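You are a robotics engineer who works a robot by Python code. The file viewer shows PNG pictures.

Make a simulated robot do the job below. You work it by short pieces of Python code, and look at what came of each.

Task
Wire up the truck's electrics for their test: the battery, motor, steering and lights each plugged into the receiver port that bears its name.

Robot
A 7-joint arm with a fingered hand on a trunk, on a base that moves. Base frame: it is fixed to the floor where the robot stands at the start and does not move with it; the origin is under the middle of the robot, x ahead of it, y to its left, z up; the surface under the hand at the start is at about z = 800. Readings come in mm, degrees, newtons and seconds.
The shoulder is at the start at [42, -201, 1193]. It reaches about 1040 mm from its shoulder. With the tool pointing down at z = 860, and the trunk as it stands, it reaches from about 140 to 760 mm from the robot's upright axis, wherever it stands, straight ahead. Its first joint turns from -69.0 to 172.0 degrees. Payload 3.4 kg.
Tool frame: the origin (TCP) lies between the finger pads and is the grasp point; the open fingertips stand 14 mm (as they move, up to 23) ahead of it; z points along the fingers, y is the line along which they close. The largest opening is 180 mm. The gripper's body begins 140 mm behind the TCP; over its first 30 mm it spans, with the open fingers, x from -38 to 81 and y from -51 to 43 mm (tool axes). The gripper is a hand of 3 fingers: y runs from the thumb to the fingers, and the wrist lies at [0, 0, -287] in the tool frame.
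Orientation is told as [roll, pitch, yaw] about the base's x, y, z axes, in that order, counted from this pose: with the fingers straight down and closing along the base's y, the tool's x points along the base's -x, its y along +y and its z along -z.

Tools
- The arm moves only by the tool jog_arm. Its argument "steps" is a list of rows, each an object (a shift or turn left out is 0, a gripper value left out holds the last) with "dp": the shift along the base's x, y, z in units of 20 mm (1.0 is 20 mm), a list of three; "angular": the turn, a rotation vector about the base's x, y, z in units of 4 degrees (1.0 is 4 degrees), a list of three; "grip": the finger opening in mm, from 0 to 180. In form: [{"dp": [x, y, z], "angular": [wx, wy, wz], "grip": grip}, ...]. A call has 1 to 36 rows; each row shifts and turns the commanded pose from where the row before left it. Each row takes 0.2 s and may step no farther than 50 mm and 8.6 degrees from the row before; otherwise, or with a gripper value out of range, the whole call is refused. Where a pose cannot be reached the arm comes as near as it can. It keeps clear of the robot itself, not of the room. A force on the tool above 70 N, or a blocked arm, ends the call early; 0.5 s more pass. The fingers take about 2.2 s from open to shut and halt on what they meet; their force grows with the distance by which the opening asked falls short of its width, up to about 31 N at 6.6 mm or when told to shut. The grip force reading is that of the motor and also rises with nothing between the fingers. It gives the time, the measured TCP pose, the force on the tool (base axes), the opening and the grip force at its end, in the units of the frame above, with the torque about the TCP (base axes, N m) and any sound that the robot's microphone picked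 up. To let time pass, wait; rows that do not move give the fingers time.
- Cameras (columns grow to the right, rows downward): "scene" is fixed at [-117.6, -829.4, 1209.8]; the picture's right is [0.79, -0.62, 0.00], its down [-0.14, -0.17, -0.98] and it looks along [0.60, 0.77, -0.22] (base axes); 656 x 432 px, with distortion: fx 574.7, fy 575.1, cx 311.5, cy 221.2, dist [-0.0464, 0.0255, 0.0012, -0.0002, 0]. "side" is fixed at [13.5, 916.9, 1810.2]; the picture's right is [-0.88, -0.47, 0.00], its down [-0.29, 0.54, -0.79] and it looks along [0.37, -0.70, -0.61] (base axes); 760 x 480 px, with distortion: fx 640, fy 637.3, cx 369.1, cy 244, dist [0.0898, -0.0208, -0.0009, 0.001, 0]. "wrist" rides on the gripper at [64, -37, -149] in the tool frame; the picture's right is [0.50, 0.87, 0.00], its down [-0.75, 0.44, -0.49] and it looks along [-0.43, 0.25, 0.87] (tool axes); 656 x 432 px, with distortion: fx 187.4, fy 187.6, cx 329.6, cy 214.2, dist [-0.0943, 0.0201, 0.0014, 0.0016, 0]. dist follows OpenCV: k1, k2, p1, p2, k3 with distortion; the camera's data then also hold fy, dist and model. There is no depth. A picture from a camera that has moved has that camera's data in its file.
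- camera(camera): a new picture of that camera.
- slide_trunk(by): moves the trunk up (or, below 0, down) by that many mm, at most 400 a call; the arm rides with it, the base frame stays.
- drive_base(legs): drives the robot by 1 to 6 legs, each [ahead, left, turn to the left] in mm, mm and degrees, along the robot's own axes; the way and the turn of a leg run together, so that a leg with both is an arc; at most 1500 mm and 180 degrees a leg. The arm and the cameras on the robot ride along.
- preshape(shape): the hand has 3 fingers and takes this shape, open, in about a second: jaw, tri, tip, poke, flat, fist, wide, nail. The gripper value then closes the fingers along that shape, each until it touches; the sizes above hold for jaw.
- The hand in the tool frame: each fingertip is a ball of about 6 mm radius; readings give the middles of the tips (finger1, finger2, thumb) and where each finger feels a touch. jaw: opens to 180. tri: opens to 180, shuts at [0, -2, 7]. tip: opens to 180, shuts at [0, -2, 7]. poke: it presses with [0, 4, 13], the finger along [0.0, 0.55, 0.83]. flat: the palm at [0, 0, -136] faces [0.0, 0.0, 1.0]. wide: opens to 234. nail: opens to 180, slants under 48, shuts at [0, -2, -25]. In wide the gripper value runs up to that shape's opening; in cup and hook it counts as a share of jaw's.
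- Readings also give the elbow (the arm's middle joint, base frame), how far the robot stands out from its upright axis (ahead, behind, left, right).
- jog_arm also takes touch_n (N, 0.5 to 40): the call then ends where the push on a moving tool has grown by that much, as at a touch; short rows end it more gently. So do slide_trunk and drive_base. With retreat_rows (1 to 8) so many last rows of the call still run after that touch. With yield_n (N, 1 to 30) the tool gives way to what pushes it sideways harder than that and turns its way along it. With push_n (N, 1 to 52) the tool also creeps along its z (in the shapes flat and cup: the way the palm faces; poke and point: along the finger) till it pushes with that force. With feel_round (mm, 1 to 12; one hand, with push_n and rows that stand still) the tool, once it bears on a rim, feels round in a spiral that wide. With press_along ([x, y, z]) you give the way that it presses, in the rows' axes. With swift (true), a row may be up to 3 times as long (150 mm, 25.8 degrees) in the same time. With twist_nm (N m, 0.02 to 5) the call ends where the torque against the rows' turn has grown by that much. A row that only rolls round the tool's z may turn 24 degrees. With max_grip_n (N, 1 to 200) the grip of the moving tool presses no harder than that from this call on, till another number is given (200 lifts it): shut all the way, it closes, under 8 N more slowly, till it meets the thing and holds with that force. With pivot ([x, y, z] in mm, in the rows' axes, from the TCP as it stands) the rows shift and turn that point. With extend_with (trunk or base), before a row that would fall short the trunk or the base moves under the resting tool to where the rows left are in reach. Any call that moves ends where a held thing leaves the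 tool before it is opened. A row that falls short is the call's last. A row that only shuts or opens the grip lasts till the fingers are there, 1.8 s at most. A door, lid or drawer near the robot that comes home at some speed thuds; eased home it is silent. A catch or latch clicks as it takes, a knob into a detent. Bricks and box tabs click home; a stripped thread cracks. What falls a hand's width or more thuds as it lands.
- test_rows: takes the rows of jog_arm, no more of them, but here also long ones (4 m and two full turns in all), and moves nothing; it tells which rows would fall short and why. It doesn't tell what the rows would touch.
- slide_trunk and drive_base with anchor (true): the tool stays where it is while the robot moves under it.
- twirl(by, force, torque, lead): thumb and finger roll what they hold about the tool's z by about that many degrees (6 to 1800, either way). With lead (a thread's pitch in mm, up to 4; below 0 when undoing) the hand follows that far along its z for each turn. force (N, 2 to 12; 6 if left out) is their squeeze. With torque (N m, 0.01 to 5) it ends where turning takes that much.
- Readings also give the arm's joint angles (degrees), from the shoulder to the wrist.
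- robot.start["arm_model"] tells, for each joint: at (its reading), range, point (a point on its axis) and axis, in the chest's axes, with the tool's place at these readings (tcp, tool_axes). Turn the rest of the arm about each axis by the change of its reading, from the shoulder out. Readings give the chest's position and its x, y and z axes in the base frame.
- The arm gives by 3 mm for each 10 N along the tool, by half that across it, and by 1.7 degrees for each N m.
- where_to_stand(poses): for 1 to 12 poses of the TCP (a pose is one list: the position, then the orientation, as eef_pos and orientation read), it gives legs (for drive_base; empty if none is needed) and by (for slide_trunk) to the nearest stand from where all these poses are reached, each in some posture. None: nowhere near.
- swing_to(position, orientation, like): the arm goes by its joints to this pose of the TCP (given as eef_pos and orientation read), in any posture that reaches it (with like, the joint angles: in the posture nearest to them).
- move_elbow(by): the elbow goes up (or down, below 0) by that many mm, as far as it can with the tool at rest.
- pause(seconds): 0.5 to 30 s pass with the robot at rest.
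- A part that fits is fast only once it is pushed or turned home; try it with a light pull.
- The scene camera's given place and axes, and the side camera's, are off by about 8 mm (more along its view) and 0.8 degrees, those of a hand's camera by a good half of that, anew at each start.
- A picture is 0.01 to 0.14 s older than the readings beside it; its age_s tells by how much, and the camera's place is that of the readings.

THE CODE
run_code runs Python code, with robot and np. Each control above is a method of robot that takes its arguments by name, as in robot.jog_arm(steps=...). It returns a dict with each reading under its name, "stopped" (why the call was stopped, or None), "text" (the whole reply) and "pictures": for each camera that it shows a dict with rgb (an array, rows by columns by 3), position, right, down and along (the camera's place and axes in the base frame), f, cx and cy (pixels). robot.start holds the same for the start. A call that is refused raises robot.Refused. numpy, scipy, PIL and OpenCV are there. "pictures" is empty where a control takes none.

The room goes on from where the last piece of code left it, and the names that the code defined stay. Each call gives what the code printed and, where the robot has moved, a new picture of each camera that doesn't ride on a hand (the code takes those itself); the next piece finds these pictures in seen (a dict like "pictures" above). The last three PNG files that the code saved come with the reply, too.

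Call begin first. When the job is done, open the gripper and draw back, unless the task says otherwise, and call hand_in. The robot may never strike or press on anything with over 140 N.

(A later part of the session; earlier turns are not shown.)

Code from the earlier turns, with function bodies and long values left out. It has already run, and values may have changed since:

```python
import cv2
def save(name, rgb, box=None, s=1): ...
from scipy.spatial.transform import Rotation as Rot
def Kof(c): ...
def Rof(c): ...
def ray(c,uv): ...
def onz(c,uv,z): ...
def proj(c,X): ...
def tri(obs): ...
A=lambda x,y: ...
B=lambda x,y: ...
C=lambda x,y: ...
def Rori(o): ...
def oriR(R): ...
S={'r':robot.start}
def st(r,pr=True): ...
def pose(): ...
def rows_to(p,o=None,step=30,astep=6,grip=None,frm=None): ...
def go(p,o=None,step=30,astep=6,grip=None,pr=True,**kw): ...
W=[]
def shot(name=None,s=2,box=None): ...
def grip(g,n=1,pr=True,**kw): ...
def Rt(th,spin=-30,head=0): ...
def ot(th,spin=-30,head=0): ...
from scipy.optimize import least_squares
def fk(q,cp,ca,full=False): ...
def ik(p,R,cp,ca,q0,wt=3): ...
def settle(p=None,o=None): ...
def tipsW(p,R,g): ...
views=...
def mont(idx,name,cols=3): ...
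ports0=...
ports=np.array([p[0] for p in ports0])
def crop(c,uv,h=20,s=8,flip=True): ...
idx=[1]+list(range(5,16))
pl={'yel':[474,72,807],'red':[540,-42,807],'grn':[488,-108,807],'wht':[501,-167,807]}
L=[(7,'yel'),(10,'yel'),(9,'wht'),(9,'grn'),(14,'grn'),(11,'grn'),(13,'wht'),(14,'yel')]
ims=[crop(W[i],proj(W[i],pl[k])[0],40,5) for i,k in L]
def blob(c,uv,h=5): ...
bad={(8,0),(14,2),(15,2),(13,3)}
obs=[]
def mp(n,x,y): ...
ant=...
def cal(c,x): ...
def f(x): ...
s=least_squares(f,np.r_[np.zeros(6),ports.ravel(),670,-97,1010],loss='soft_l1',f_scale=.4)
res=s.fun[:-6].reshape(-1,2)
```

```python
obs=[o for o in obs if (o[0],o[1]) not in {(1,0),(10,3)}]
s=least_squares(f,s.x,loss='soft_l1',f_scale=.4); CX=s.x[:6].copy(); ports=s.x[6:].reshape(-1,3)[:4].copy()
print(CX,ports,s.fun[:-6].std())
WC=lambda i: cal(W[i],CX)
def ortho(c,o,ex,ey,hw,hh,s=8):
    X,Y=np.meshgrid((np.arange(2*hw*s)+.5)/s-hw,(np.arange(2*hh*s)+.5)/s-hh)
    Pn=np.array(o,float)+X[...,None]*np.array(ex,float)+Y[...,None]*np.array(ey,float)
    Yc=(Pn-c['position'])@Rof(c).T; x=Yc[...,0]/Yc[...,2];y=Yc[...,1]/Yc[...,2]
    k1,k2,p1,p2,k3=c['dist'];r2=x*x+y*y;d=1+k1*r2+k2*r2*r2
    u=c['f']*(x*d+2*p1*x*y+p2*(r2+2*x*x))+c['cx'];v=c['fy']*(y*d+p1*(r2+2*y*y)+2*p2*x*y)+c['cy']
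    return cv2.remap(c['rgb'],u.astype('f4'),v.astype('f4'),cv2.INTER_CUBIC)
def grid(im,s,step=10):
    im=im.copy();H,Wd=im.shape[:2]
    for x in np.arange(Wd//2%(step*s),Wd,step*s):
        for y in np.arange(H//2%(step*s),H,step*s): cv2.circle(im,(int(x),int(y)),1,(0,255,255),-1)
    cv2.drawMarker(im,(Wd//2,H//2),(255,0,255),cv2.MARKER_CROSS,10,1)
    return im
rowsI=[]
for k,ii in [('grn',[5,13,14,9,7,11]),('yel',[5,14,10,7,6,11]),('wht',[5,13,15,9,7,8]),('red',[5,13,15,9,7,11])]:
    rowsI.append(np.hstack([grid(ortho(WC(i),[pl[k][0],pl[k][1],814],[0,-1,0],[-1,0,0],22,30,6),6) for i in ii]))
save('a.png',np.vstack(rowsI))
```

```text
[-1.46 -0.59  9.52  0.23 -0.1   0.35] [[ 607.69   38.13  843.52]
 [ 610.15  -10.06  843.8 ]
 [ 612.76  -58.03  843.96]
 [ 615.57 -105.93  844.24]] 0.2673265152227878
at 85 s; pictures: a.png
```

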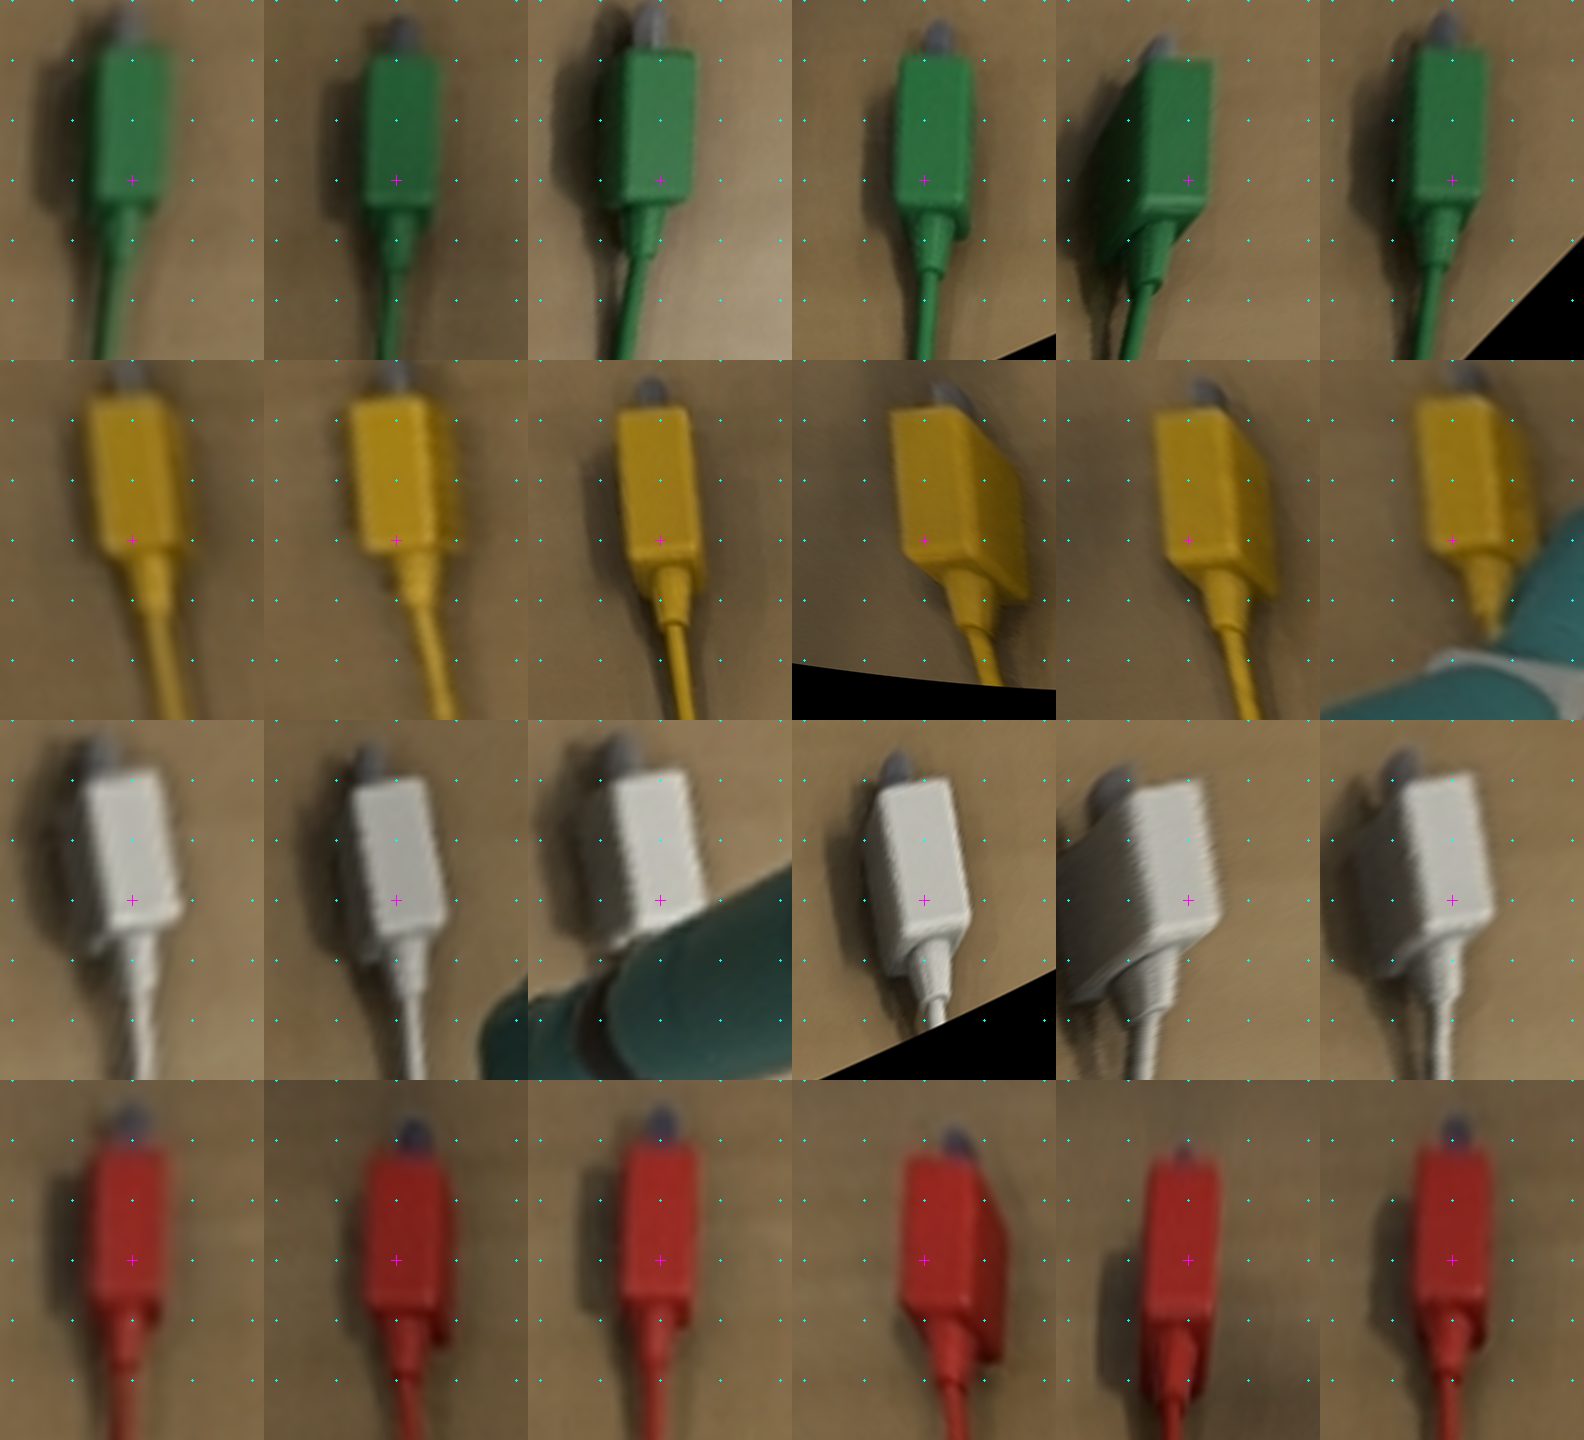

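```python
save('a.png',grid(ortho(WC(5),[450,-30,800],[0,-1,0],[-1,0,0],330,200,2),2,50))
go([385,-50,880],ot(0),grip=26)
def down(dz,step=2,tn=2,**kw):
    n=int(abs(dz)/step)
    r=robot.jog_arm(steps=[{'dp':[0,0,-step/20]}]*n,touch_n=tn,**kw); st(r); return r
def tipsnow():
    p,R=pose(); return np.array(S['r']['fingertips'])@R.T+p
go([385,-50,830],ot(0),step=15)
r=down(30,1.5); print(r['text']); print(tipsnow())
settle(); print(S['r']['text']); print(tipsnow())
c=robot.camera(camera='scene')['pictures']['scene']; save('b.png',crop(c,proj(c,pose()[0])[0],50,8,False))
go([385,-50,840],ot(0))
```

```text
pos [385.8, -50.2, 880.3] ori [0.2, -0.1, -30.0] F [0.8, 0.0, -0.3] T [-0.01, 0.01, 0.0] w 54.9 gf 0.1 stop None
pos [385.1, -50.2, 829.2] ori [0.0, 0.0, -29.9] F [-0.5, 0.4, -1.0] T [0.01, 0.01, -0.01] w 25.8 gf 0.2 stop None
pos [386.2, -51.1, 814.1] ori [0.1, 0.0, -29.9] F [0.6, 0.6, 1.1] T [0.0, -0.02, 0.01] w 25.9 gf 0.1 stop stopped in row 13: the force on the tool changed by as much as was asked; the commanded pose now lies on the row's line, as far along as the tool got
time_s: 90.8
eef_pos: [386.2, -51.1, 814.1]
orientation: [0.1, 0.0, -29.9]
ft_force: [0.6, 0.6, 1.1]
torque: [0.0, -0.02, 0.01]
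width: 25.9
grasp_force: 0.1
shape: jaw
fingertips: [[15.7, 10.0, 7.3], [-15.9, 9.6, 6.3], [-0.1, -19.2, 6.8]]
touch: [-, [-17.0, 9.0, 14.6], [-0.2, -21.1, 15.5]]
joint angles: [89.4, 50.6, -111.7, 115.5, 77.7, -69.7, 7.3]
elbow: [164.1, -313.9, 1235.8]
joints allow a turn about the tool's z of: [170.0, -180.0]
trunk travel left (down, up): [-364.0, 179.0]
robot x, y, heading: [-134.4, 163.9, -0.0]
stands out: [586.0, 279.0, 251.0, 563.0]
chest position: [-118.6, 160.4, 1257.8]
chest axes: [[0.9995, 0.0004, -0.0319], [-0.0003, 1.0, 0.0044], [0.0319, -0.0044, 0.9995]]
stopped in row 13: the force on the tool changed by as much as was asked; the commanded pose now lies on the row's line, as far along as the tool got
[[377.58 -34.59 806.82]
 [404.77 -50.69 807.82]
 [376.72 -67.78 807.27]]
time_s: 91.3
eef_pos: [386.1, -51.1, 814.1]
orientation: [0.1, 0.0, -30.0]
ft_force: [0.2, 0.5, 0.9]
mean force: [0.04, 0.46, 1.24]
torque: [-0.01, -0.01, -0.01]
width: 26.2
grasp_force: 0.0
shape: jaw
fingertips: [[15.7, 10.0, 7.3], [-16.9, 10.4, 6.8], [-0.1, -19.2, 6.8]]
touch: [-, -, [0.3, -20.3, 14.2]]
joint angles: [89.4, 50.6, -111.7, 115.5, 77.7, -69.7, 7.3]
elbow: [164.1, -313.9, 1235.8]
trunk travel left (down, up): [-364.0, 179.0]
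robot x, y, heading: [-134.3, 163.9, -0.0]
stands out: [586.0, 279.0, 251.0, 563.0]
chest position: [-118.6, 160.4, 1257.8]
chest axes: [[0.9995, 0.0004, -0.032], [-0.0003, 1.0, 0.0044], [0.032, -0.0044, 0.9995]]
[[377.51 -34.58 806.82]
 [405.94 -50.53 807.32]
 [376.59 -67.77 807.27]]
pos [384.7, -50.9, 839.8] ori [-0.4, 0.2, -29.9] F [0.6, -0.6, 0.3] T [0.03, -0.01, 0.0] w 26.2 gf 0.1 stop None
at 92 s; pictures: scene, side, a.png, b.png
```

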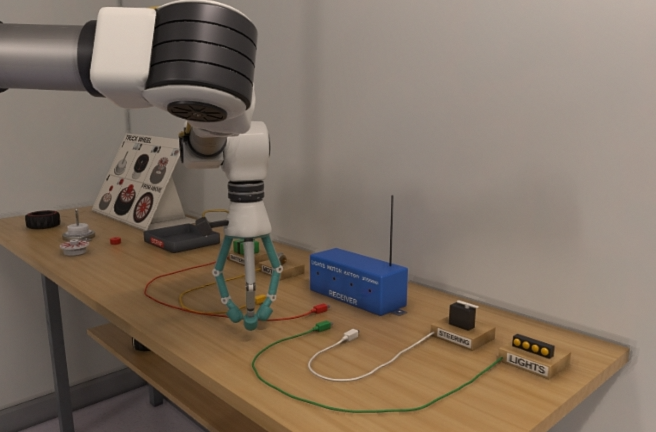

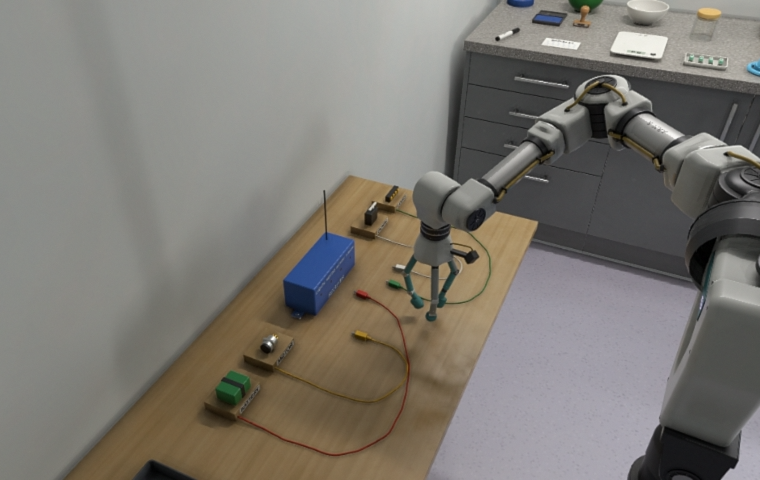

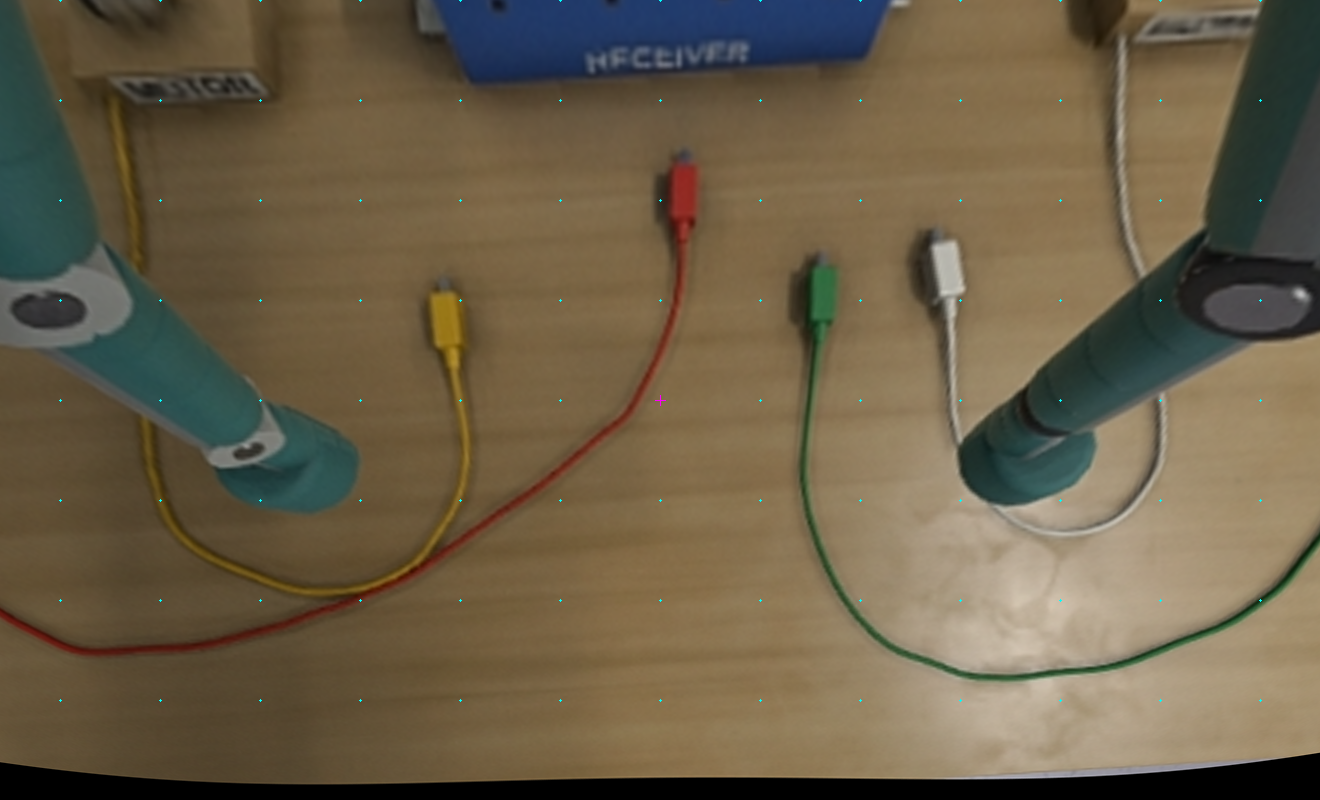

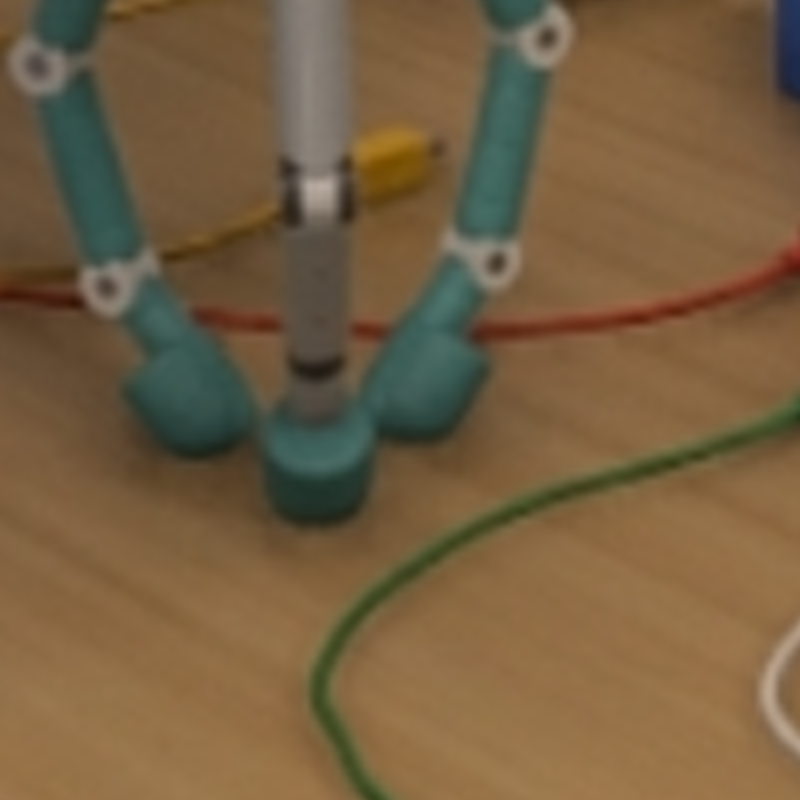

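```python
ims=[]
for th in (30,45):
    go([400,-50,845],ot(th)); go([400,-50,830],ot(th),step=8)
    r=down(30,1.5,3); p,R=pose(); print(r.get('touch'),r['fingertips']); print(tipsnow())
    for t in r.get('touch',[]):
        if isinstance(t,(list,tuple)): print('touch W',R@np.array(t)+p)
    settle(); r=S['r'];print(r.get('touch'),r['mean force'])
    c=robot.camera(camera='scene')['pictures']['scene']; ims.append(crop(c,proj(c,pose()[0])[0]+[-10,-10],40,8,False))
    shot()
    go([400,-50,845],ot(th),step=10)
c=WC(len(W)-1)
im=crop(c,(329,214),50,8,False)
for t in c['tips']:
    X=c['R']@np.array(t)+c['tcp']; u=proj(c,X)[0]; d=(X-c['position'])@c['along']
    cv2.circle(im,(int((u[0]-279)*8),int((u[1]-164)*8)),int(6.5/d*187.4*8),(255,255,0),1)
save('a.png',np.hstack(ims)); save('b.png',im[::-1,::-1])
```

```text
pos [399.0, -48.9, 845.9] ori [16.1, -25.9, -33.9] F [0.5, -0.3, 0.2] T [0.02, 0.04, 0.0] w 26.2 gf 0.0 stop None
pos [400.5, -50.4, 829.1] ori [16.1, -25.6, -33.3] F [0.3, 0.7, -0.1] T [-0.02, -0.01, 0.01] w 26.2 gf 0.0 stop None
pos [400.8, -51.7, 818.8] ori [15.9, -25.7, -33.4] F [0.5, -0.3, 0.9] T [-0.04, 0.0, 0.02] w 26.2 gf 0.1 stop stopped in row 10: the force on the tool changed by as much as was asked; the commanded pose now lies on the row's line, as far along as the tool got
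[None, None, [3.9, -19.7, 14.2]] [[15.7, 10.0, 7.3], [-16.9, 10.4, 6.8], [-0.1, -19.2, 6.8]]
[[396.93 -35.24 808.13]
 [421.38 -51.06 822.8 ]
 [396.01 -68.43 808.21]]
touch W [396.48 -66.88 799.94]
[None, None, [4.1, -21.0, 14.2]] [0.17, 0.21, 1.02]
W 16
pos [399.5, -49.3, 845.7] ori [16.1, -25.4, -34.0] F [-0.4, -0.3, 0.4] T [0.0, 0.01, -0.03] w 27.5 gf 0.1 stop None
pos [399.0, -48.8, 845.1] ori [26.4, -37.9, -39.0] F [0.1, 0.3, 0.6] T [-0.02, 0.0, 0.01] w 27.5 gf 0.0 stop None
pos [399.7, -48.9, 829.3] ori [27.0, -37.8, -39.3] F [0.0, -0.5, -0.7] T [-0.02, -0.01, 0.01] w 27.5 gf 0.1 stop None
pos [401.3, -50.6, 820.9] ori [27.0, -37.9, -39.3] F [-1.0, 0.7, 2.3] T [0.02, -0.01, -0.01] w 25.7 gf 0.1 stop stopped in row 10: the force on the tool changed by as much as was asked; the commanded pose now lies on the row's line, as far along as the tool got
[None, None, [4.2, -19.7, 13.8]] [[15.7, 10.0, 7.3], [-16.9, 10.4, 6.8], [0.6, -18.6, 6.9]]
[[400.39 -34.06 809.71]
 [420.08 -50.01 830.23]
 [399.36 -66.38 809.02]]
touch W [401.68 -65.5  801.56]
[None, None, [4.0, -20.2, 14.7]] [-0.45, -0.27, 1.82]
W 17
pos [398.5, -49.2, 843.0] ori [26.2, -37.7, -39.3] F [0.6, 0.4, 0.3] T [0.01, -0.02, 0.01] w 27.4 gf 0.1 stop None
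at 105 s; pictures: scene, side, a.png, b.png
```

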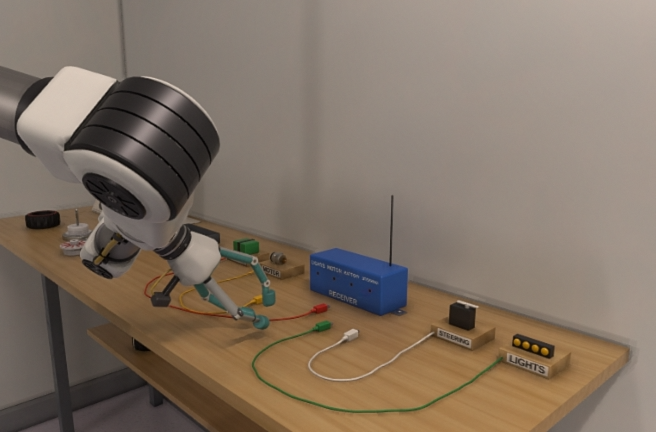

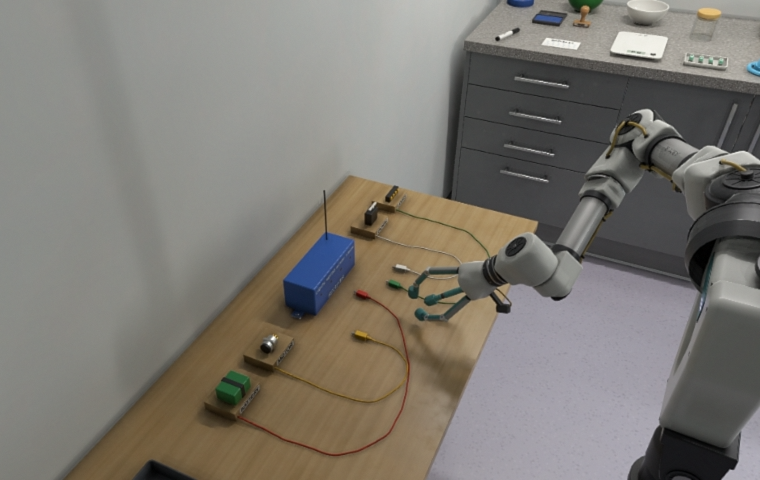

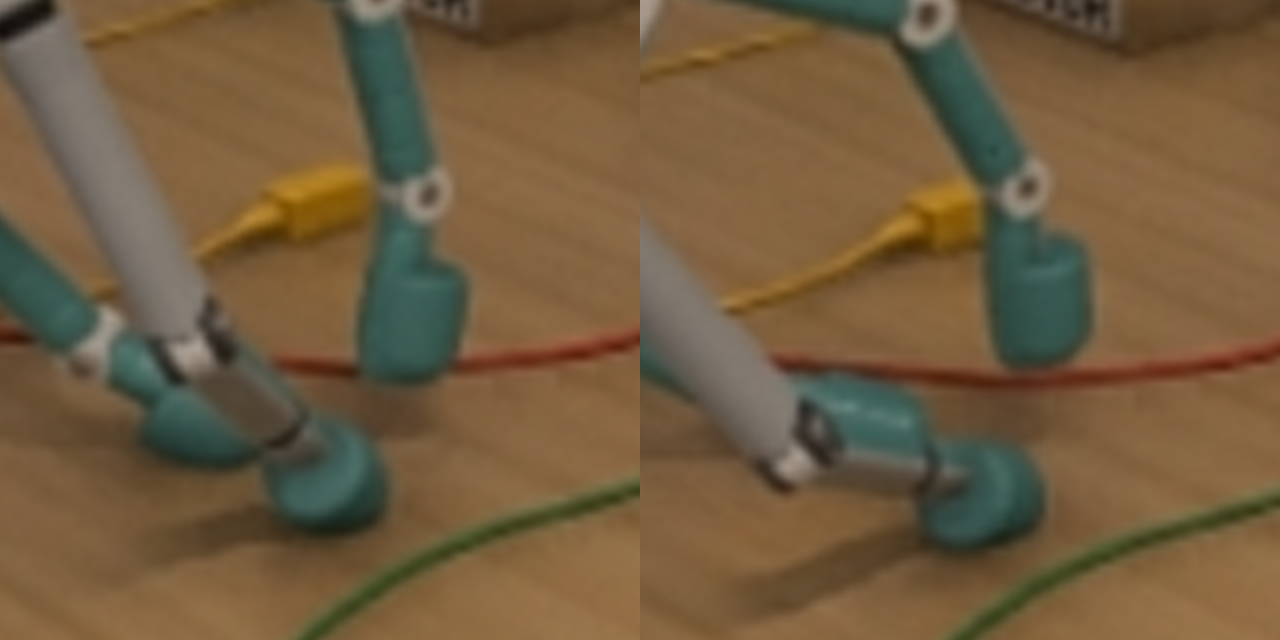

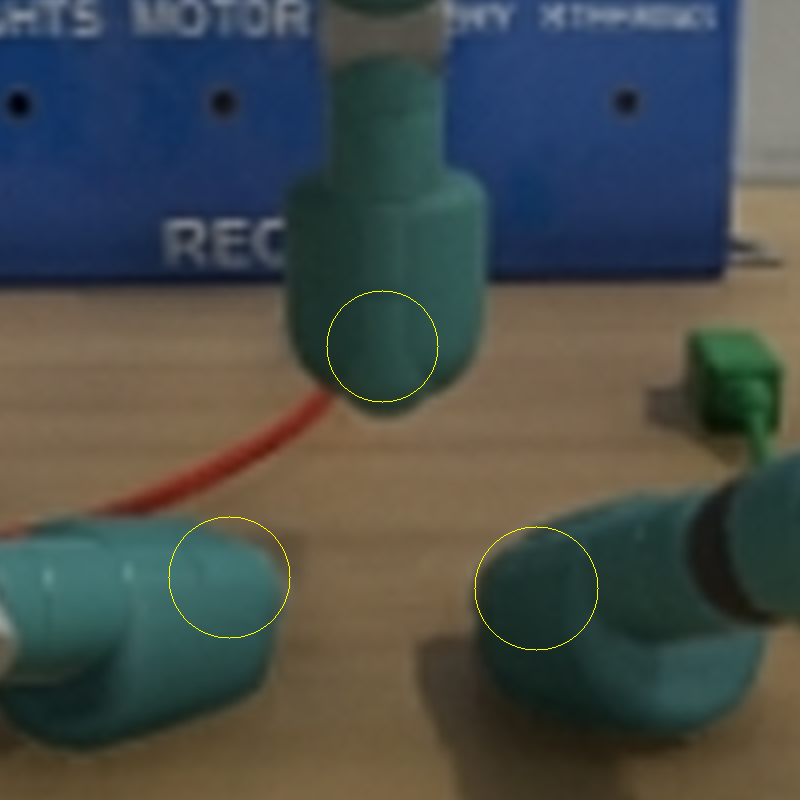

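```python
go([385,-50,850],ot(0))
robot.preshape(shape='nail'); grip(30); grip(30)
go([385,-50,810],ot(0),step=10)
r=down(36,1.5,3); p,R=pose(); print(r.get('touch'),r['fingertips']); print(tipsnow())
settle(); r=S['r'];print(r.get('touch'),r['mean force'])
c=robot.camera(camera='scene')['pictures']['scene']; save('a.png',crop(c,proj(c,pose()[0]+[0,0,30])[0],50,8,False))
go([385,-50,860],ot(0),step=10)
robot.preshape(shape='jaw'); grip(40)
```

```text
pos [387.9, -50.0, 849.6] ori [0.2, 0.0, -30.3] F [0.9, 0.7, 0.3] T [-0.01, 0.03, 0.03] w 27.4 gf 0.0 stop None
g 30 w 29.1 gf 0.1 [[18.2, 11.2, -24.9], [-19.2, 10.8, -24.1], [-0.2, -21.5, -23.7]] None
g 30 w 29.5 gf 0.1 [[19.2, 10.7, -25.4], [-19.0, 11.0, -23.1], [0.2, -21.8, -25.0]] None
pos [383.6, -49.5, 811.6] ori [0.1, 0.1, -29.8] F [0.9, 0.4, 0.0] T [0.01, 0.0, -0.03] w 29.5 gf 0.2 stop None
pos [383.9, -50.5, 781.6] ori [0.0, 0.2, -29.6] F [0.2, -0.4, 1.9] T [-0.03, -0.01, -0.01] w 29.6 gf 0.0 stop stopped in row 22: the force on the tool changed by as much as was asked; the commanded pose now lies on the row's line, as far along as the tool got
[None, None, [-1.2, -20.5, -18.1]] [[19.2, 10.7, -25.4], [-19.0, 11.0, -23.1], [0.2, -21.8, -25.0]]
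[[372.57 -31.76 807.07]
 [405.92 -50.36 804.63]
 [373.03 -69.4  806.6 ]]
[None, None, [-0.5, -20.8, -17.4]] [-0.01, 0.82, 1.49]
pos [385.2, -50.1, 860.4] ori [0.2, -0.4, -29.8] F [-0.4, -0.1, 0.7] T [0.04, -0.03, 0.02] w 30.1 gf 0.0 stop None
g 40 w 40.3 gf 0.1 [[22.9, 13.1, 7.4], [-23.3, 13.0, 6.3], [-0.7, -25.5, 7.2]] None
at 123 s; pictures: scene, side, a.png
```

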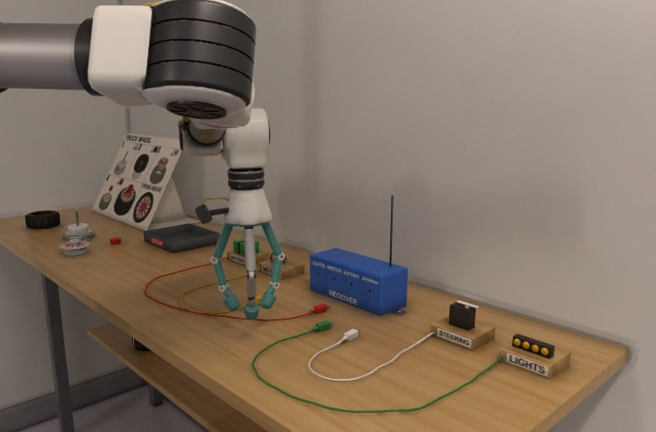

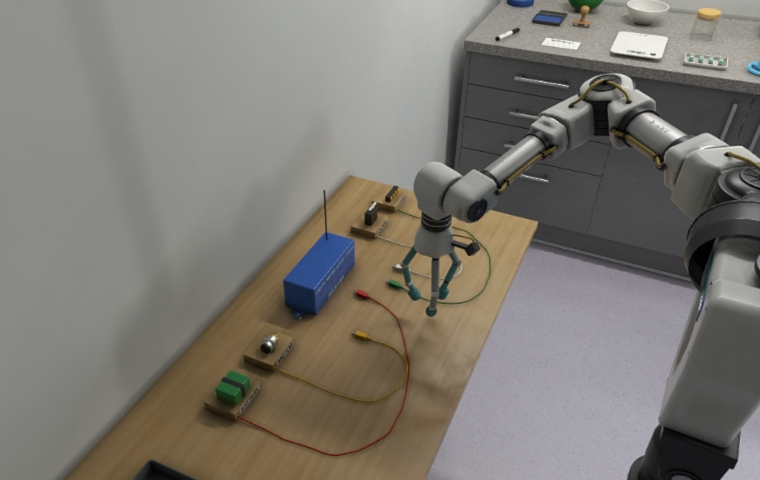

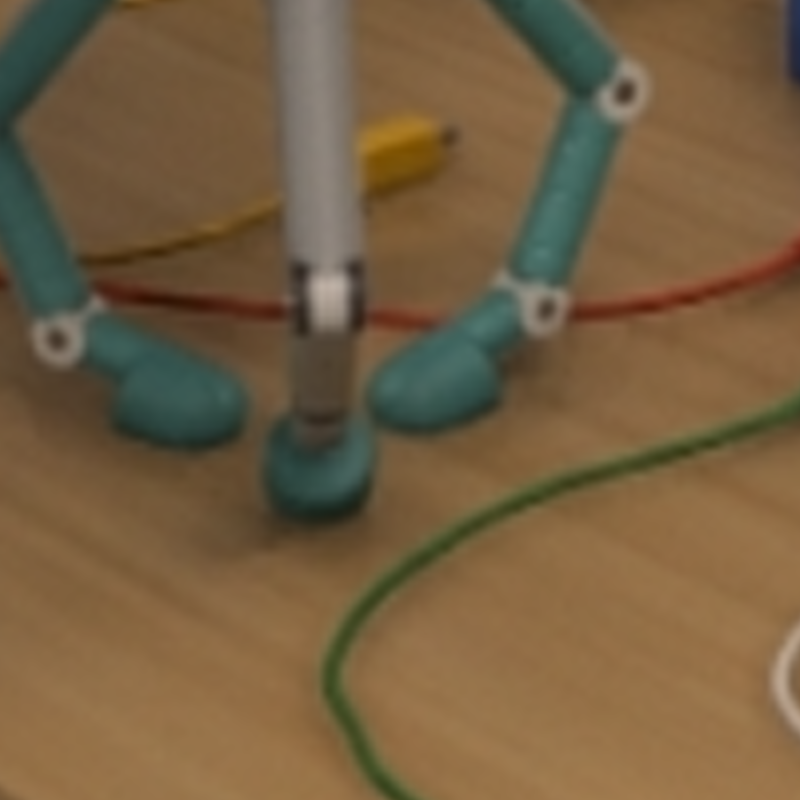

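```python
PL={'grn':[497.2,-108.7,-2.5],'yel':[485.3,72.6,6.0],'wht':[509.5,-166.6,9],'red':[546.6,-42.3,-2]}
def boxpts(L=25,Wd=12,H=12):
    return np.array([[x,y,z] for x in(-L/2,L/2) for y in(-Wd/2,Wd/2) for z in(-H/2,H/2)])
ED=[(0,1),(2,3),(4,5),(6,7),(0,2),(1,3),(4,6),(5,7),(0,4),(1,5),(2,6),(3,7)]
def overlay(c,ctr,Rp,h=25,s=8,extra=None,draw=True,at=None):
    u0=proj(c,ctr if at is None else at)[0]; im=crop(c,u0,h,s,False)
    T=lambda X:np.round(((proj(c,X)-u0+h)*s-.5)*16).astype(int)
    if draw:
        U=T(boxpts()@Rp.T+ctr)
        for a,b in ED: cv2.line(im,tuple(map(int,U[a])),tuple(map(int,U[b])),(0,255,255),1,cv2.LINE_AA,4)
        for x,rr in((22.5,1),(19.7,2.75),(-20.5,2.5)):
            t=np.linspace(0,6.284,20);U=T(np.c_[t*0+x,rr*np.cos(t),rr*np.sin(t)]@Rp.T+ctr);cv2.polylines(im,[U.astype(np.int32)],True,(255,0,255),1,cv2.LINE_AA,4)
    if extra is not None:
        for U in T(extra): cv2.circle(im,tuple(map(int,U)),48,(255,255,0),1,cv2.LINE_AA,4)
    return im[::-1,::-1].copy()
Rz=lambda a:Rot.from_euler('z',a,degrees=True).as_matrix()
rowsI=[]
for k,ii in [('grn',[13,14,9,7,11]),('yel',[14,10,7,6,11]),('wht',[13,15,9,7,8]),('red',[13,15,9,7,11])]:
    rowsI.append(np.hstack([overlay(WC(i),np.array([PL[k][0],PL[k][1],806]),Rz(PL[k][2]),30,6) for i in ii]))
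save('a.png',np.vstack(rowsI))
```

```text
at 123 s; pictures: a.png
```

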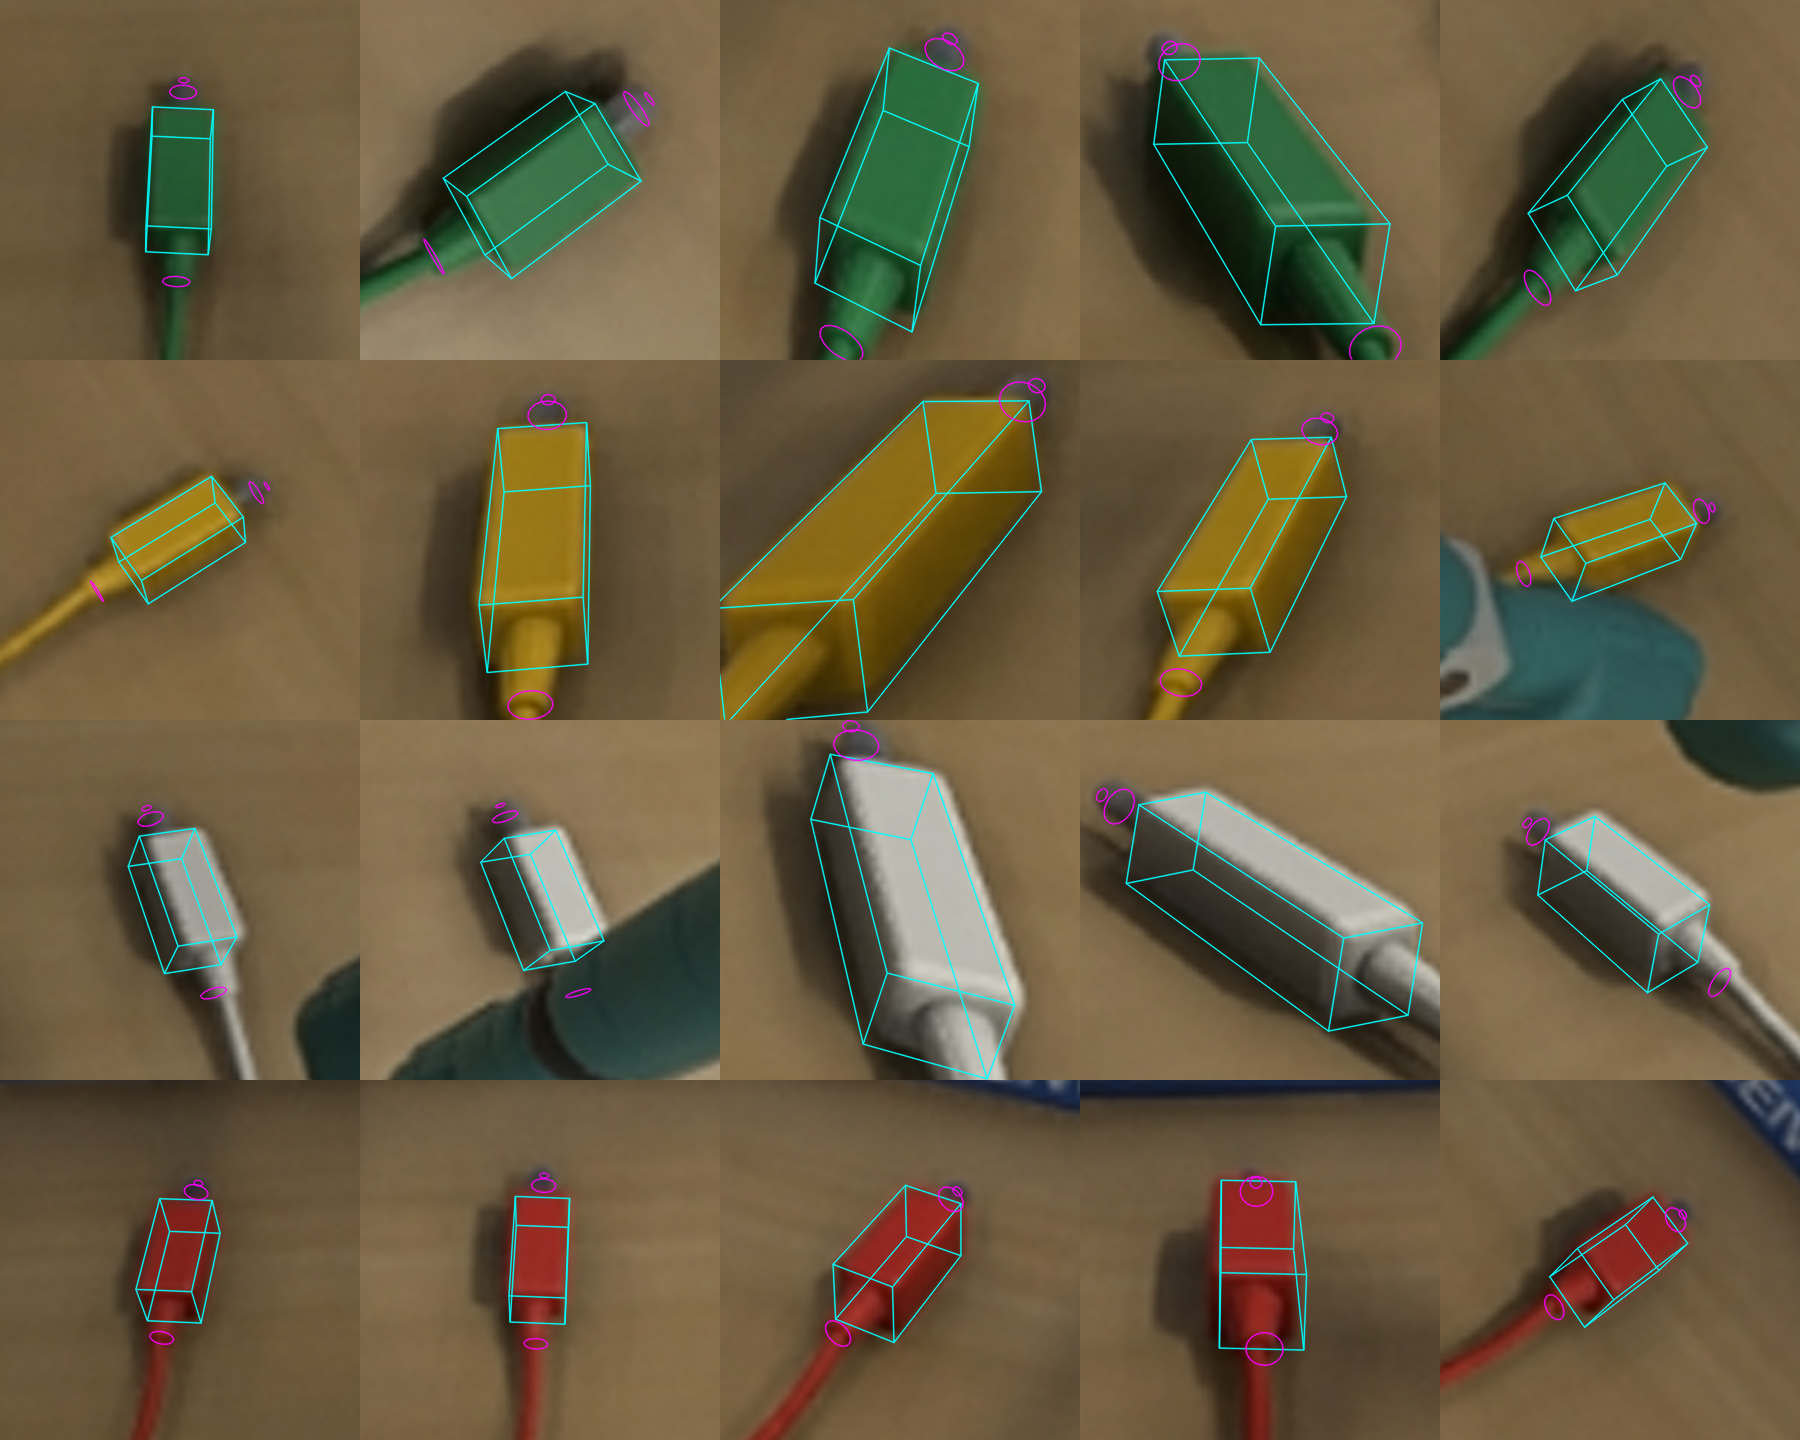

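```python
def boxpts(L=24,Wd=12,H=12):
    return np.array([[x,y,z] for x in(-L/2,L/2) for y in(-Wd/2,Wd/2) for z in(-H/2,H/2)])
PL={'grn':[497.9,-108.7,-2.5],'yel':[485.7,72.6,6.0],'wht':[510,-167.0,9],'red':[547.0,-42.2,-2]}
TH=45
def fine(p,o,tol=0.7,n=3,pr=True,**kw):
    go(p,o,pr=False,step=20,**kw); settle()
    for i in range(n):
        pp,R=pose()
        if np.linalg.norm(pp-p)<tol: break
        go(p,o,pr=False); settle()
    if pr: st(S['r'])
def grasp_pose(k,back=7,th=None):
    x,y,a=PL[k]; th=th or TH
    R=Rt(th,-30,a); M=np.array([x,y,807.5])-back*Rz(a)[:,0]
    low=Rz(a)@np.array([-np.cos(np.radians(th)),0,-np.sin(np.radians(th))])
    return M-7*R[:,2]-7.2*low,R
p,R=grasp_pose('red'); print(p)
go([480,-42,870],oriR(R),grip=28)
fine(p+[0,0,20],oriR(R),tol=1.2)
c=cal(shot(),CX); print(tipsnow())
save('a.png',overlay(c,np.array([*PL['red'][:2],806]),Rz(PL['red'][2]),50,8,extra=tipsnow()))
```

```text
[540.15 -41.96 817.54]
pos [480.1, -40.3, 869.2] ori [26.4, -37.6, -41.4] F [0.0, -1.6, -0.9] T [0.0, -0.02, 0.03] w 28.0 gf 0.1 stop None
pos [539.6, -42.6, 837.2] ori [26.5, -37.6, -41.3] F [0.6, 0.4, 0.6] T [0.0, -0.03, 0.01] w 28.0 gf 0.1 stop None
W 18
[[537.44 -24.75 825.11]
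 [558.98 -43.08 846.89]
 [537.38 -59.78 825.3 ]]
at 127 s; pictures: scene, side, a.png
```

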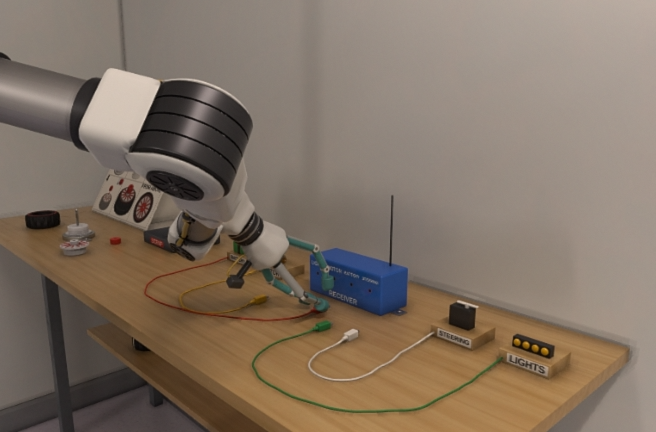

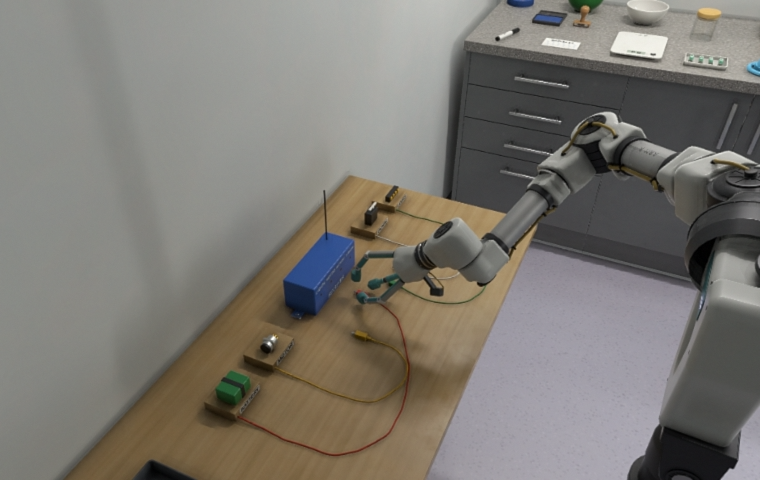

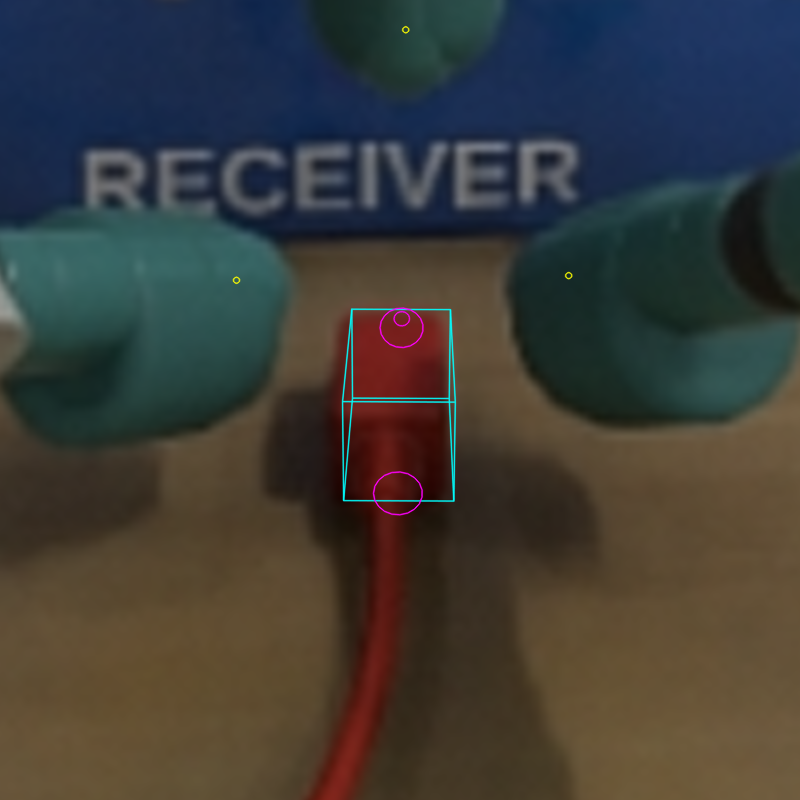

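```python
def rel(d,n=1,pr=True,**kw):
    r=robot.jog_arm(steps=[{'dp':list(map(float,np.array(d)/20/n))}]*n,**kw); return st(r,pr)
grip(24)
rel([0,0.8,-10],3)
r=down(14,1,2); print(r.get('touch'),r['fingertips']); settle(); print(S['r']['mean force'],S['r']['eef_pos']);print(tipsnow())
c=cal(shot(),CX)
save('a.png',overlay(c,np.array([*PL['red'][:2],806]),Rz(PL['red'][2]),50,8,extra=tipsnow()))
```

```text
g 24 w 24.6 gf 0.1 [[15.7, 9.2, 7.1], [-15.6, 9.1, 7.0], [0.0, -18.9, 7.2]] None
pos [538.2, -40.7, 827.6] ori [26.5, -37.6, -41.3] F [-0.2, 0.1, -0.4] T [0.01, -0.02, 0.03] w 24.6 gf 0.0 stop None
pos [539.6, -42.7, 818.8] ori [26.5, -37.7, -41.3] F [-0.7, -0.2, 2.4] T [-0.01, 0.0, 0.01] w 23.2 gf 0.1 stop stopped in row 12: the force on the tool changed by as much as was asked; the commanded pose now lies on the row's line, as far along as the tool got
[None, None, [3.9, -19.6, 14.5]] [[15.7, 9.2, 7.1], [-15.6, 9.1, 7.0], [0.2, -18.6, 7.0]]
[-0.82, -0.34, 2.4] [539.5, -42.6, 819.1]
[[538.74 -26.76 807.7 ]
 [557.21 -43.16 826.92]
 [538.79 -57.78 806.38]]
W 19
at 132 s; pictures: scene, side, a.png
```

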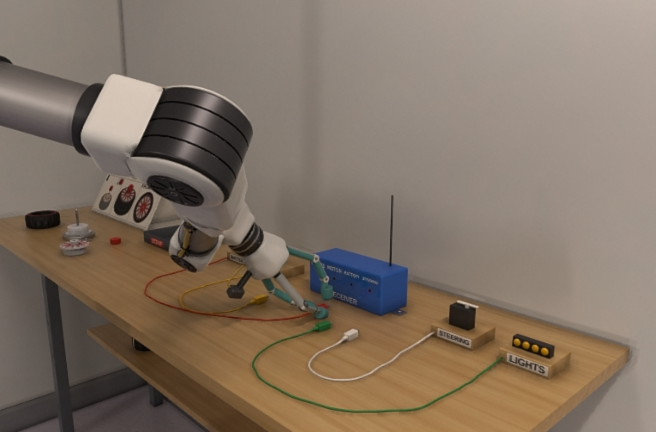

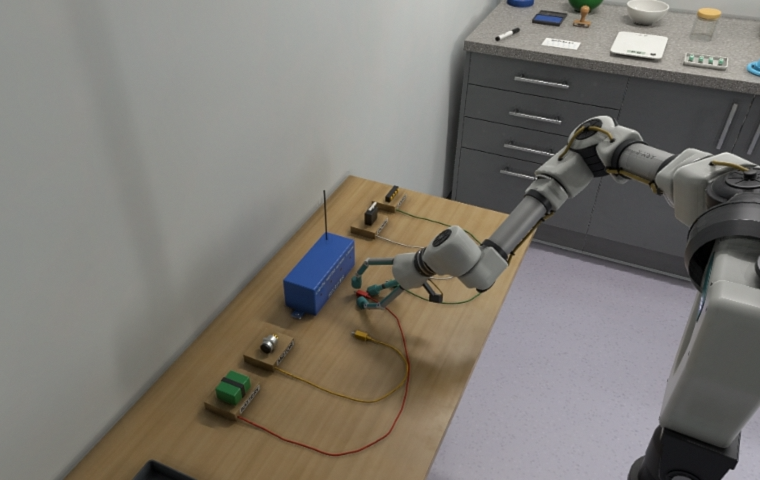

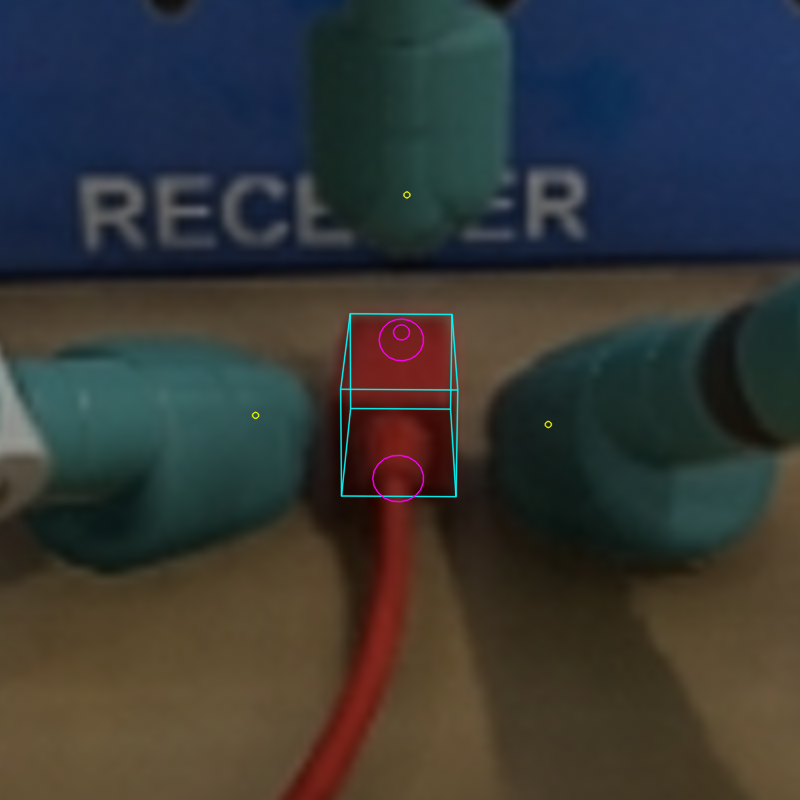

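```python
for g in (18,14,10):
    r=grip(g,2); print(r.get('touch'),r['ft_force'],r['eef_pos']); print(tipsnow())
c=cal(shot(),CX)
save('a.png',overlay(c,np.array([*PL['red'][:2],806]),Rz(PL['red'][2]),50,8,extra=tipsnow()))
```

```text
g 18 w 17.1 gf 2.1 [[11.6, 6.4, 7.0], [-10.2, 6.3, 6.1], [0.1, -14.2, 7.1]] None
[[8.9, 2.4, 5.9], None, [3.1, -9.7, 6.7]] [0.3, 0.3, 0.4] [539.4, -43.0, 818.4]
[[539.92 -31.64 808.65]
 [552.2  -43.16 822.52]
 [538.83 -55.2  808.26]]
g 14 w 16.9 gf 15.3 [[8.8, 6.9, 5.9], [-3.1, 2.0, 2.4], [0.2, -11.4, 5.0]] None
[[7.3, 4.0, 6.1], [-1.2, 0.4, 9.3], [1.9, -8.4, 4.7]] [0.7, 0.3, 1.3] [539.3, -42.6, 819.2]
[[540.91 -32.27 812.09]
 [543.6  -42.58 820.12]
 [538.34 -52.34 811.5 ]]
g 10 w 17.2 gf 31.0 [[8.8, 6.9, 5.9], [-1.5, 0.5, 0.4], [-0.2, -10.2, 4.1]] None
[[6.6, 4.4, 6.5], [0.1, 1.2, 7.0], [1.0, -6.2, 4.9]] [1.4, -0.6, 3.5] [540.3, -40.7, 820.6]
[[541.92 -30.37 813.49]
 [541.66 -41.07 821.42]
 [539.43 -49.6  814.21]]
W 20
at 135 s; pictures: scene, side, a.png
```

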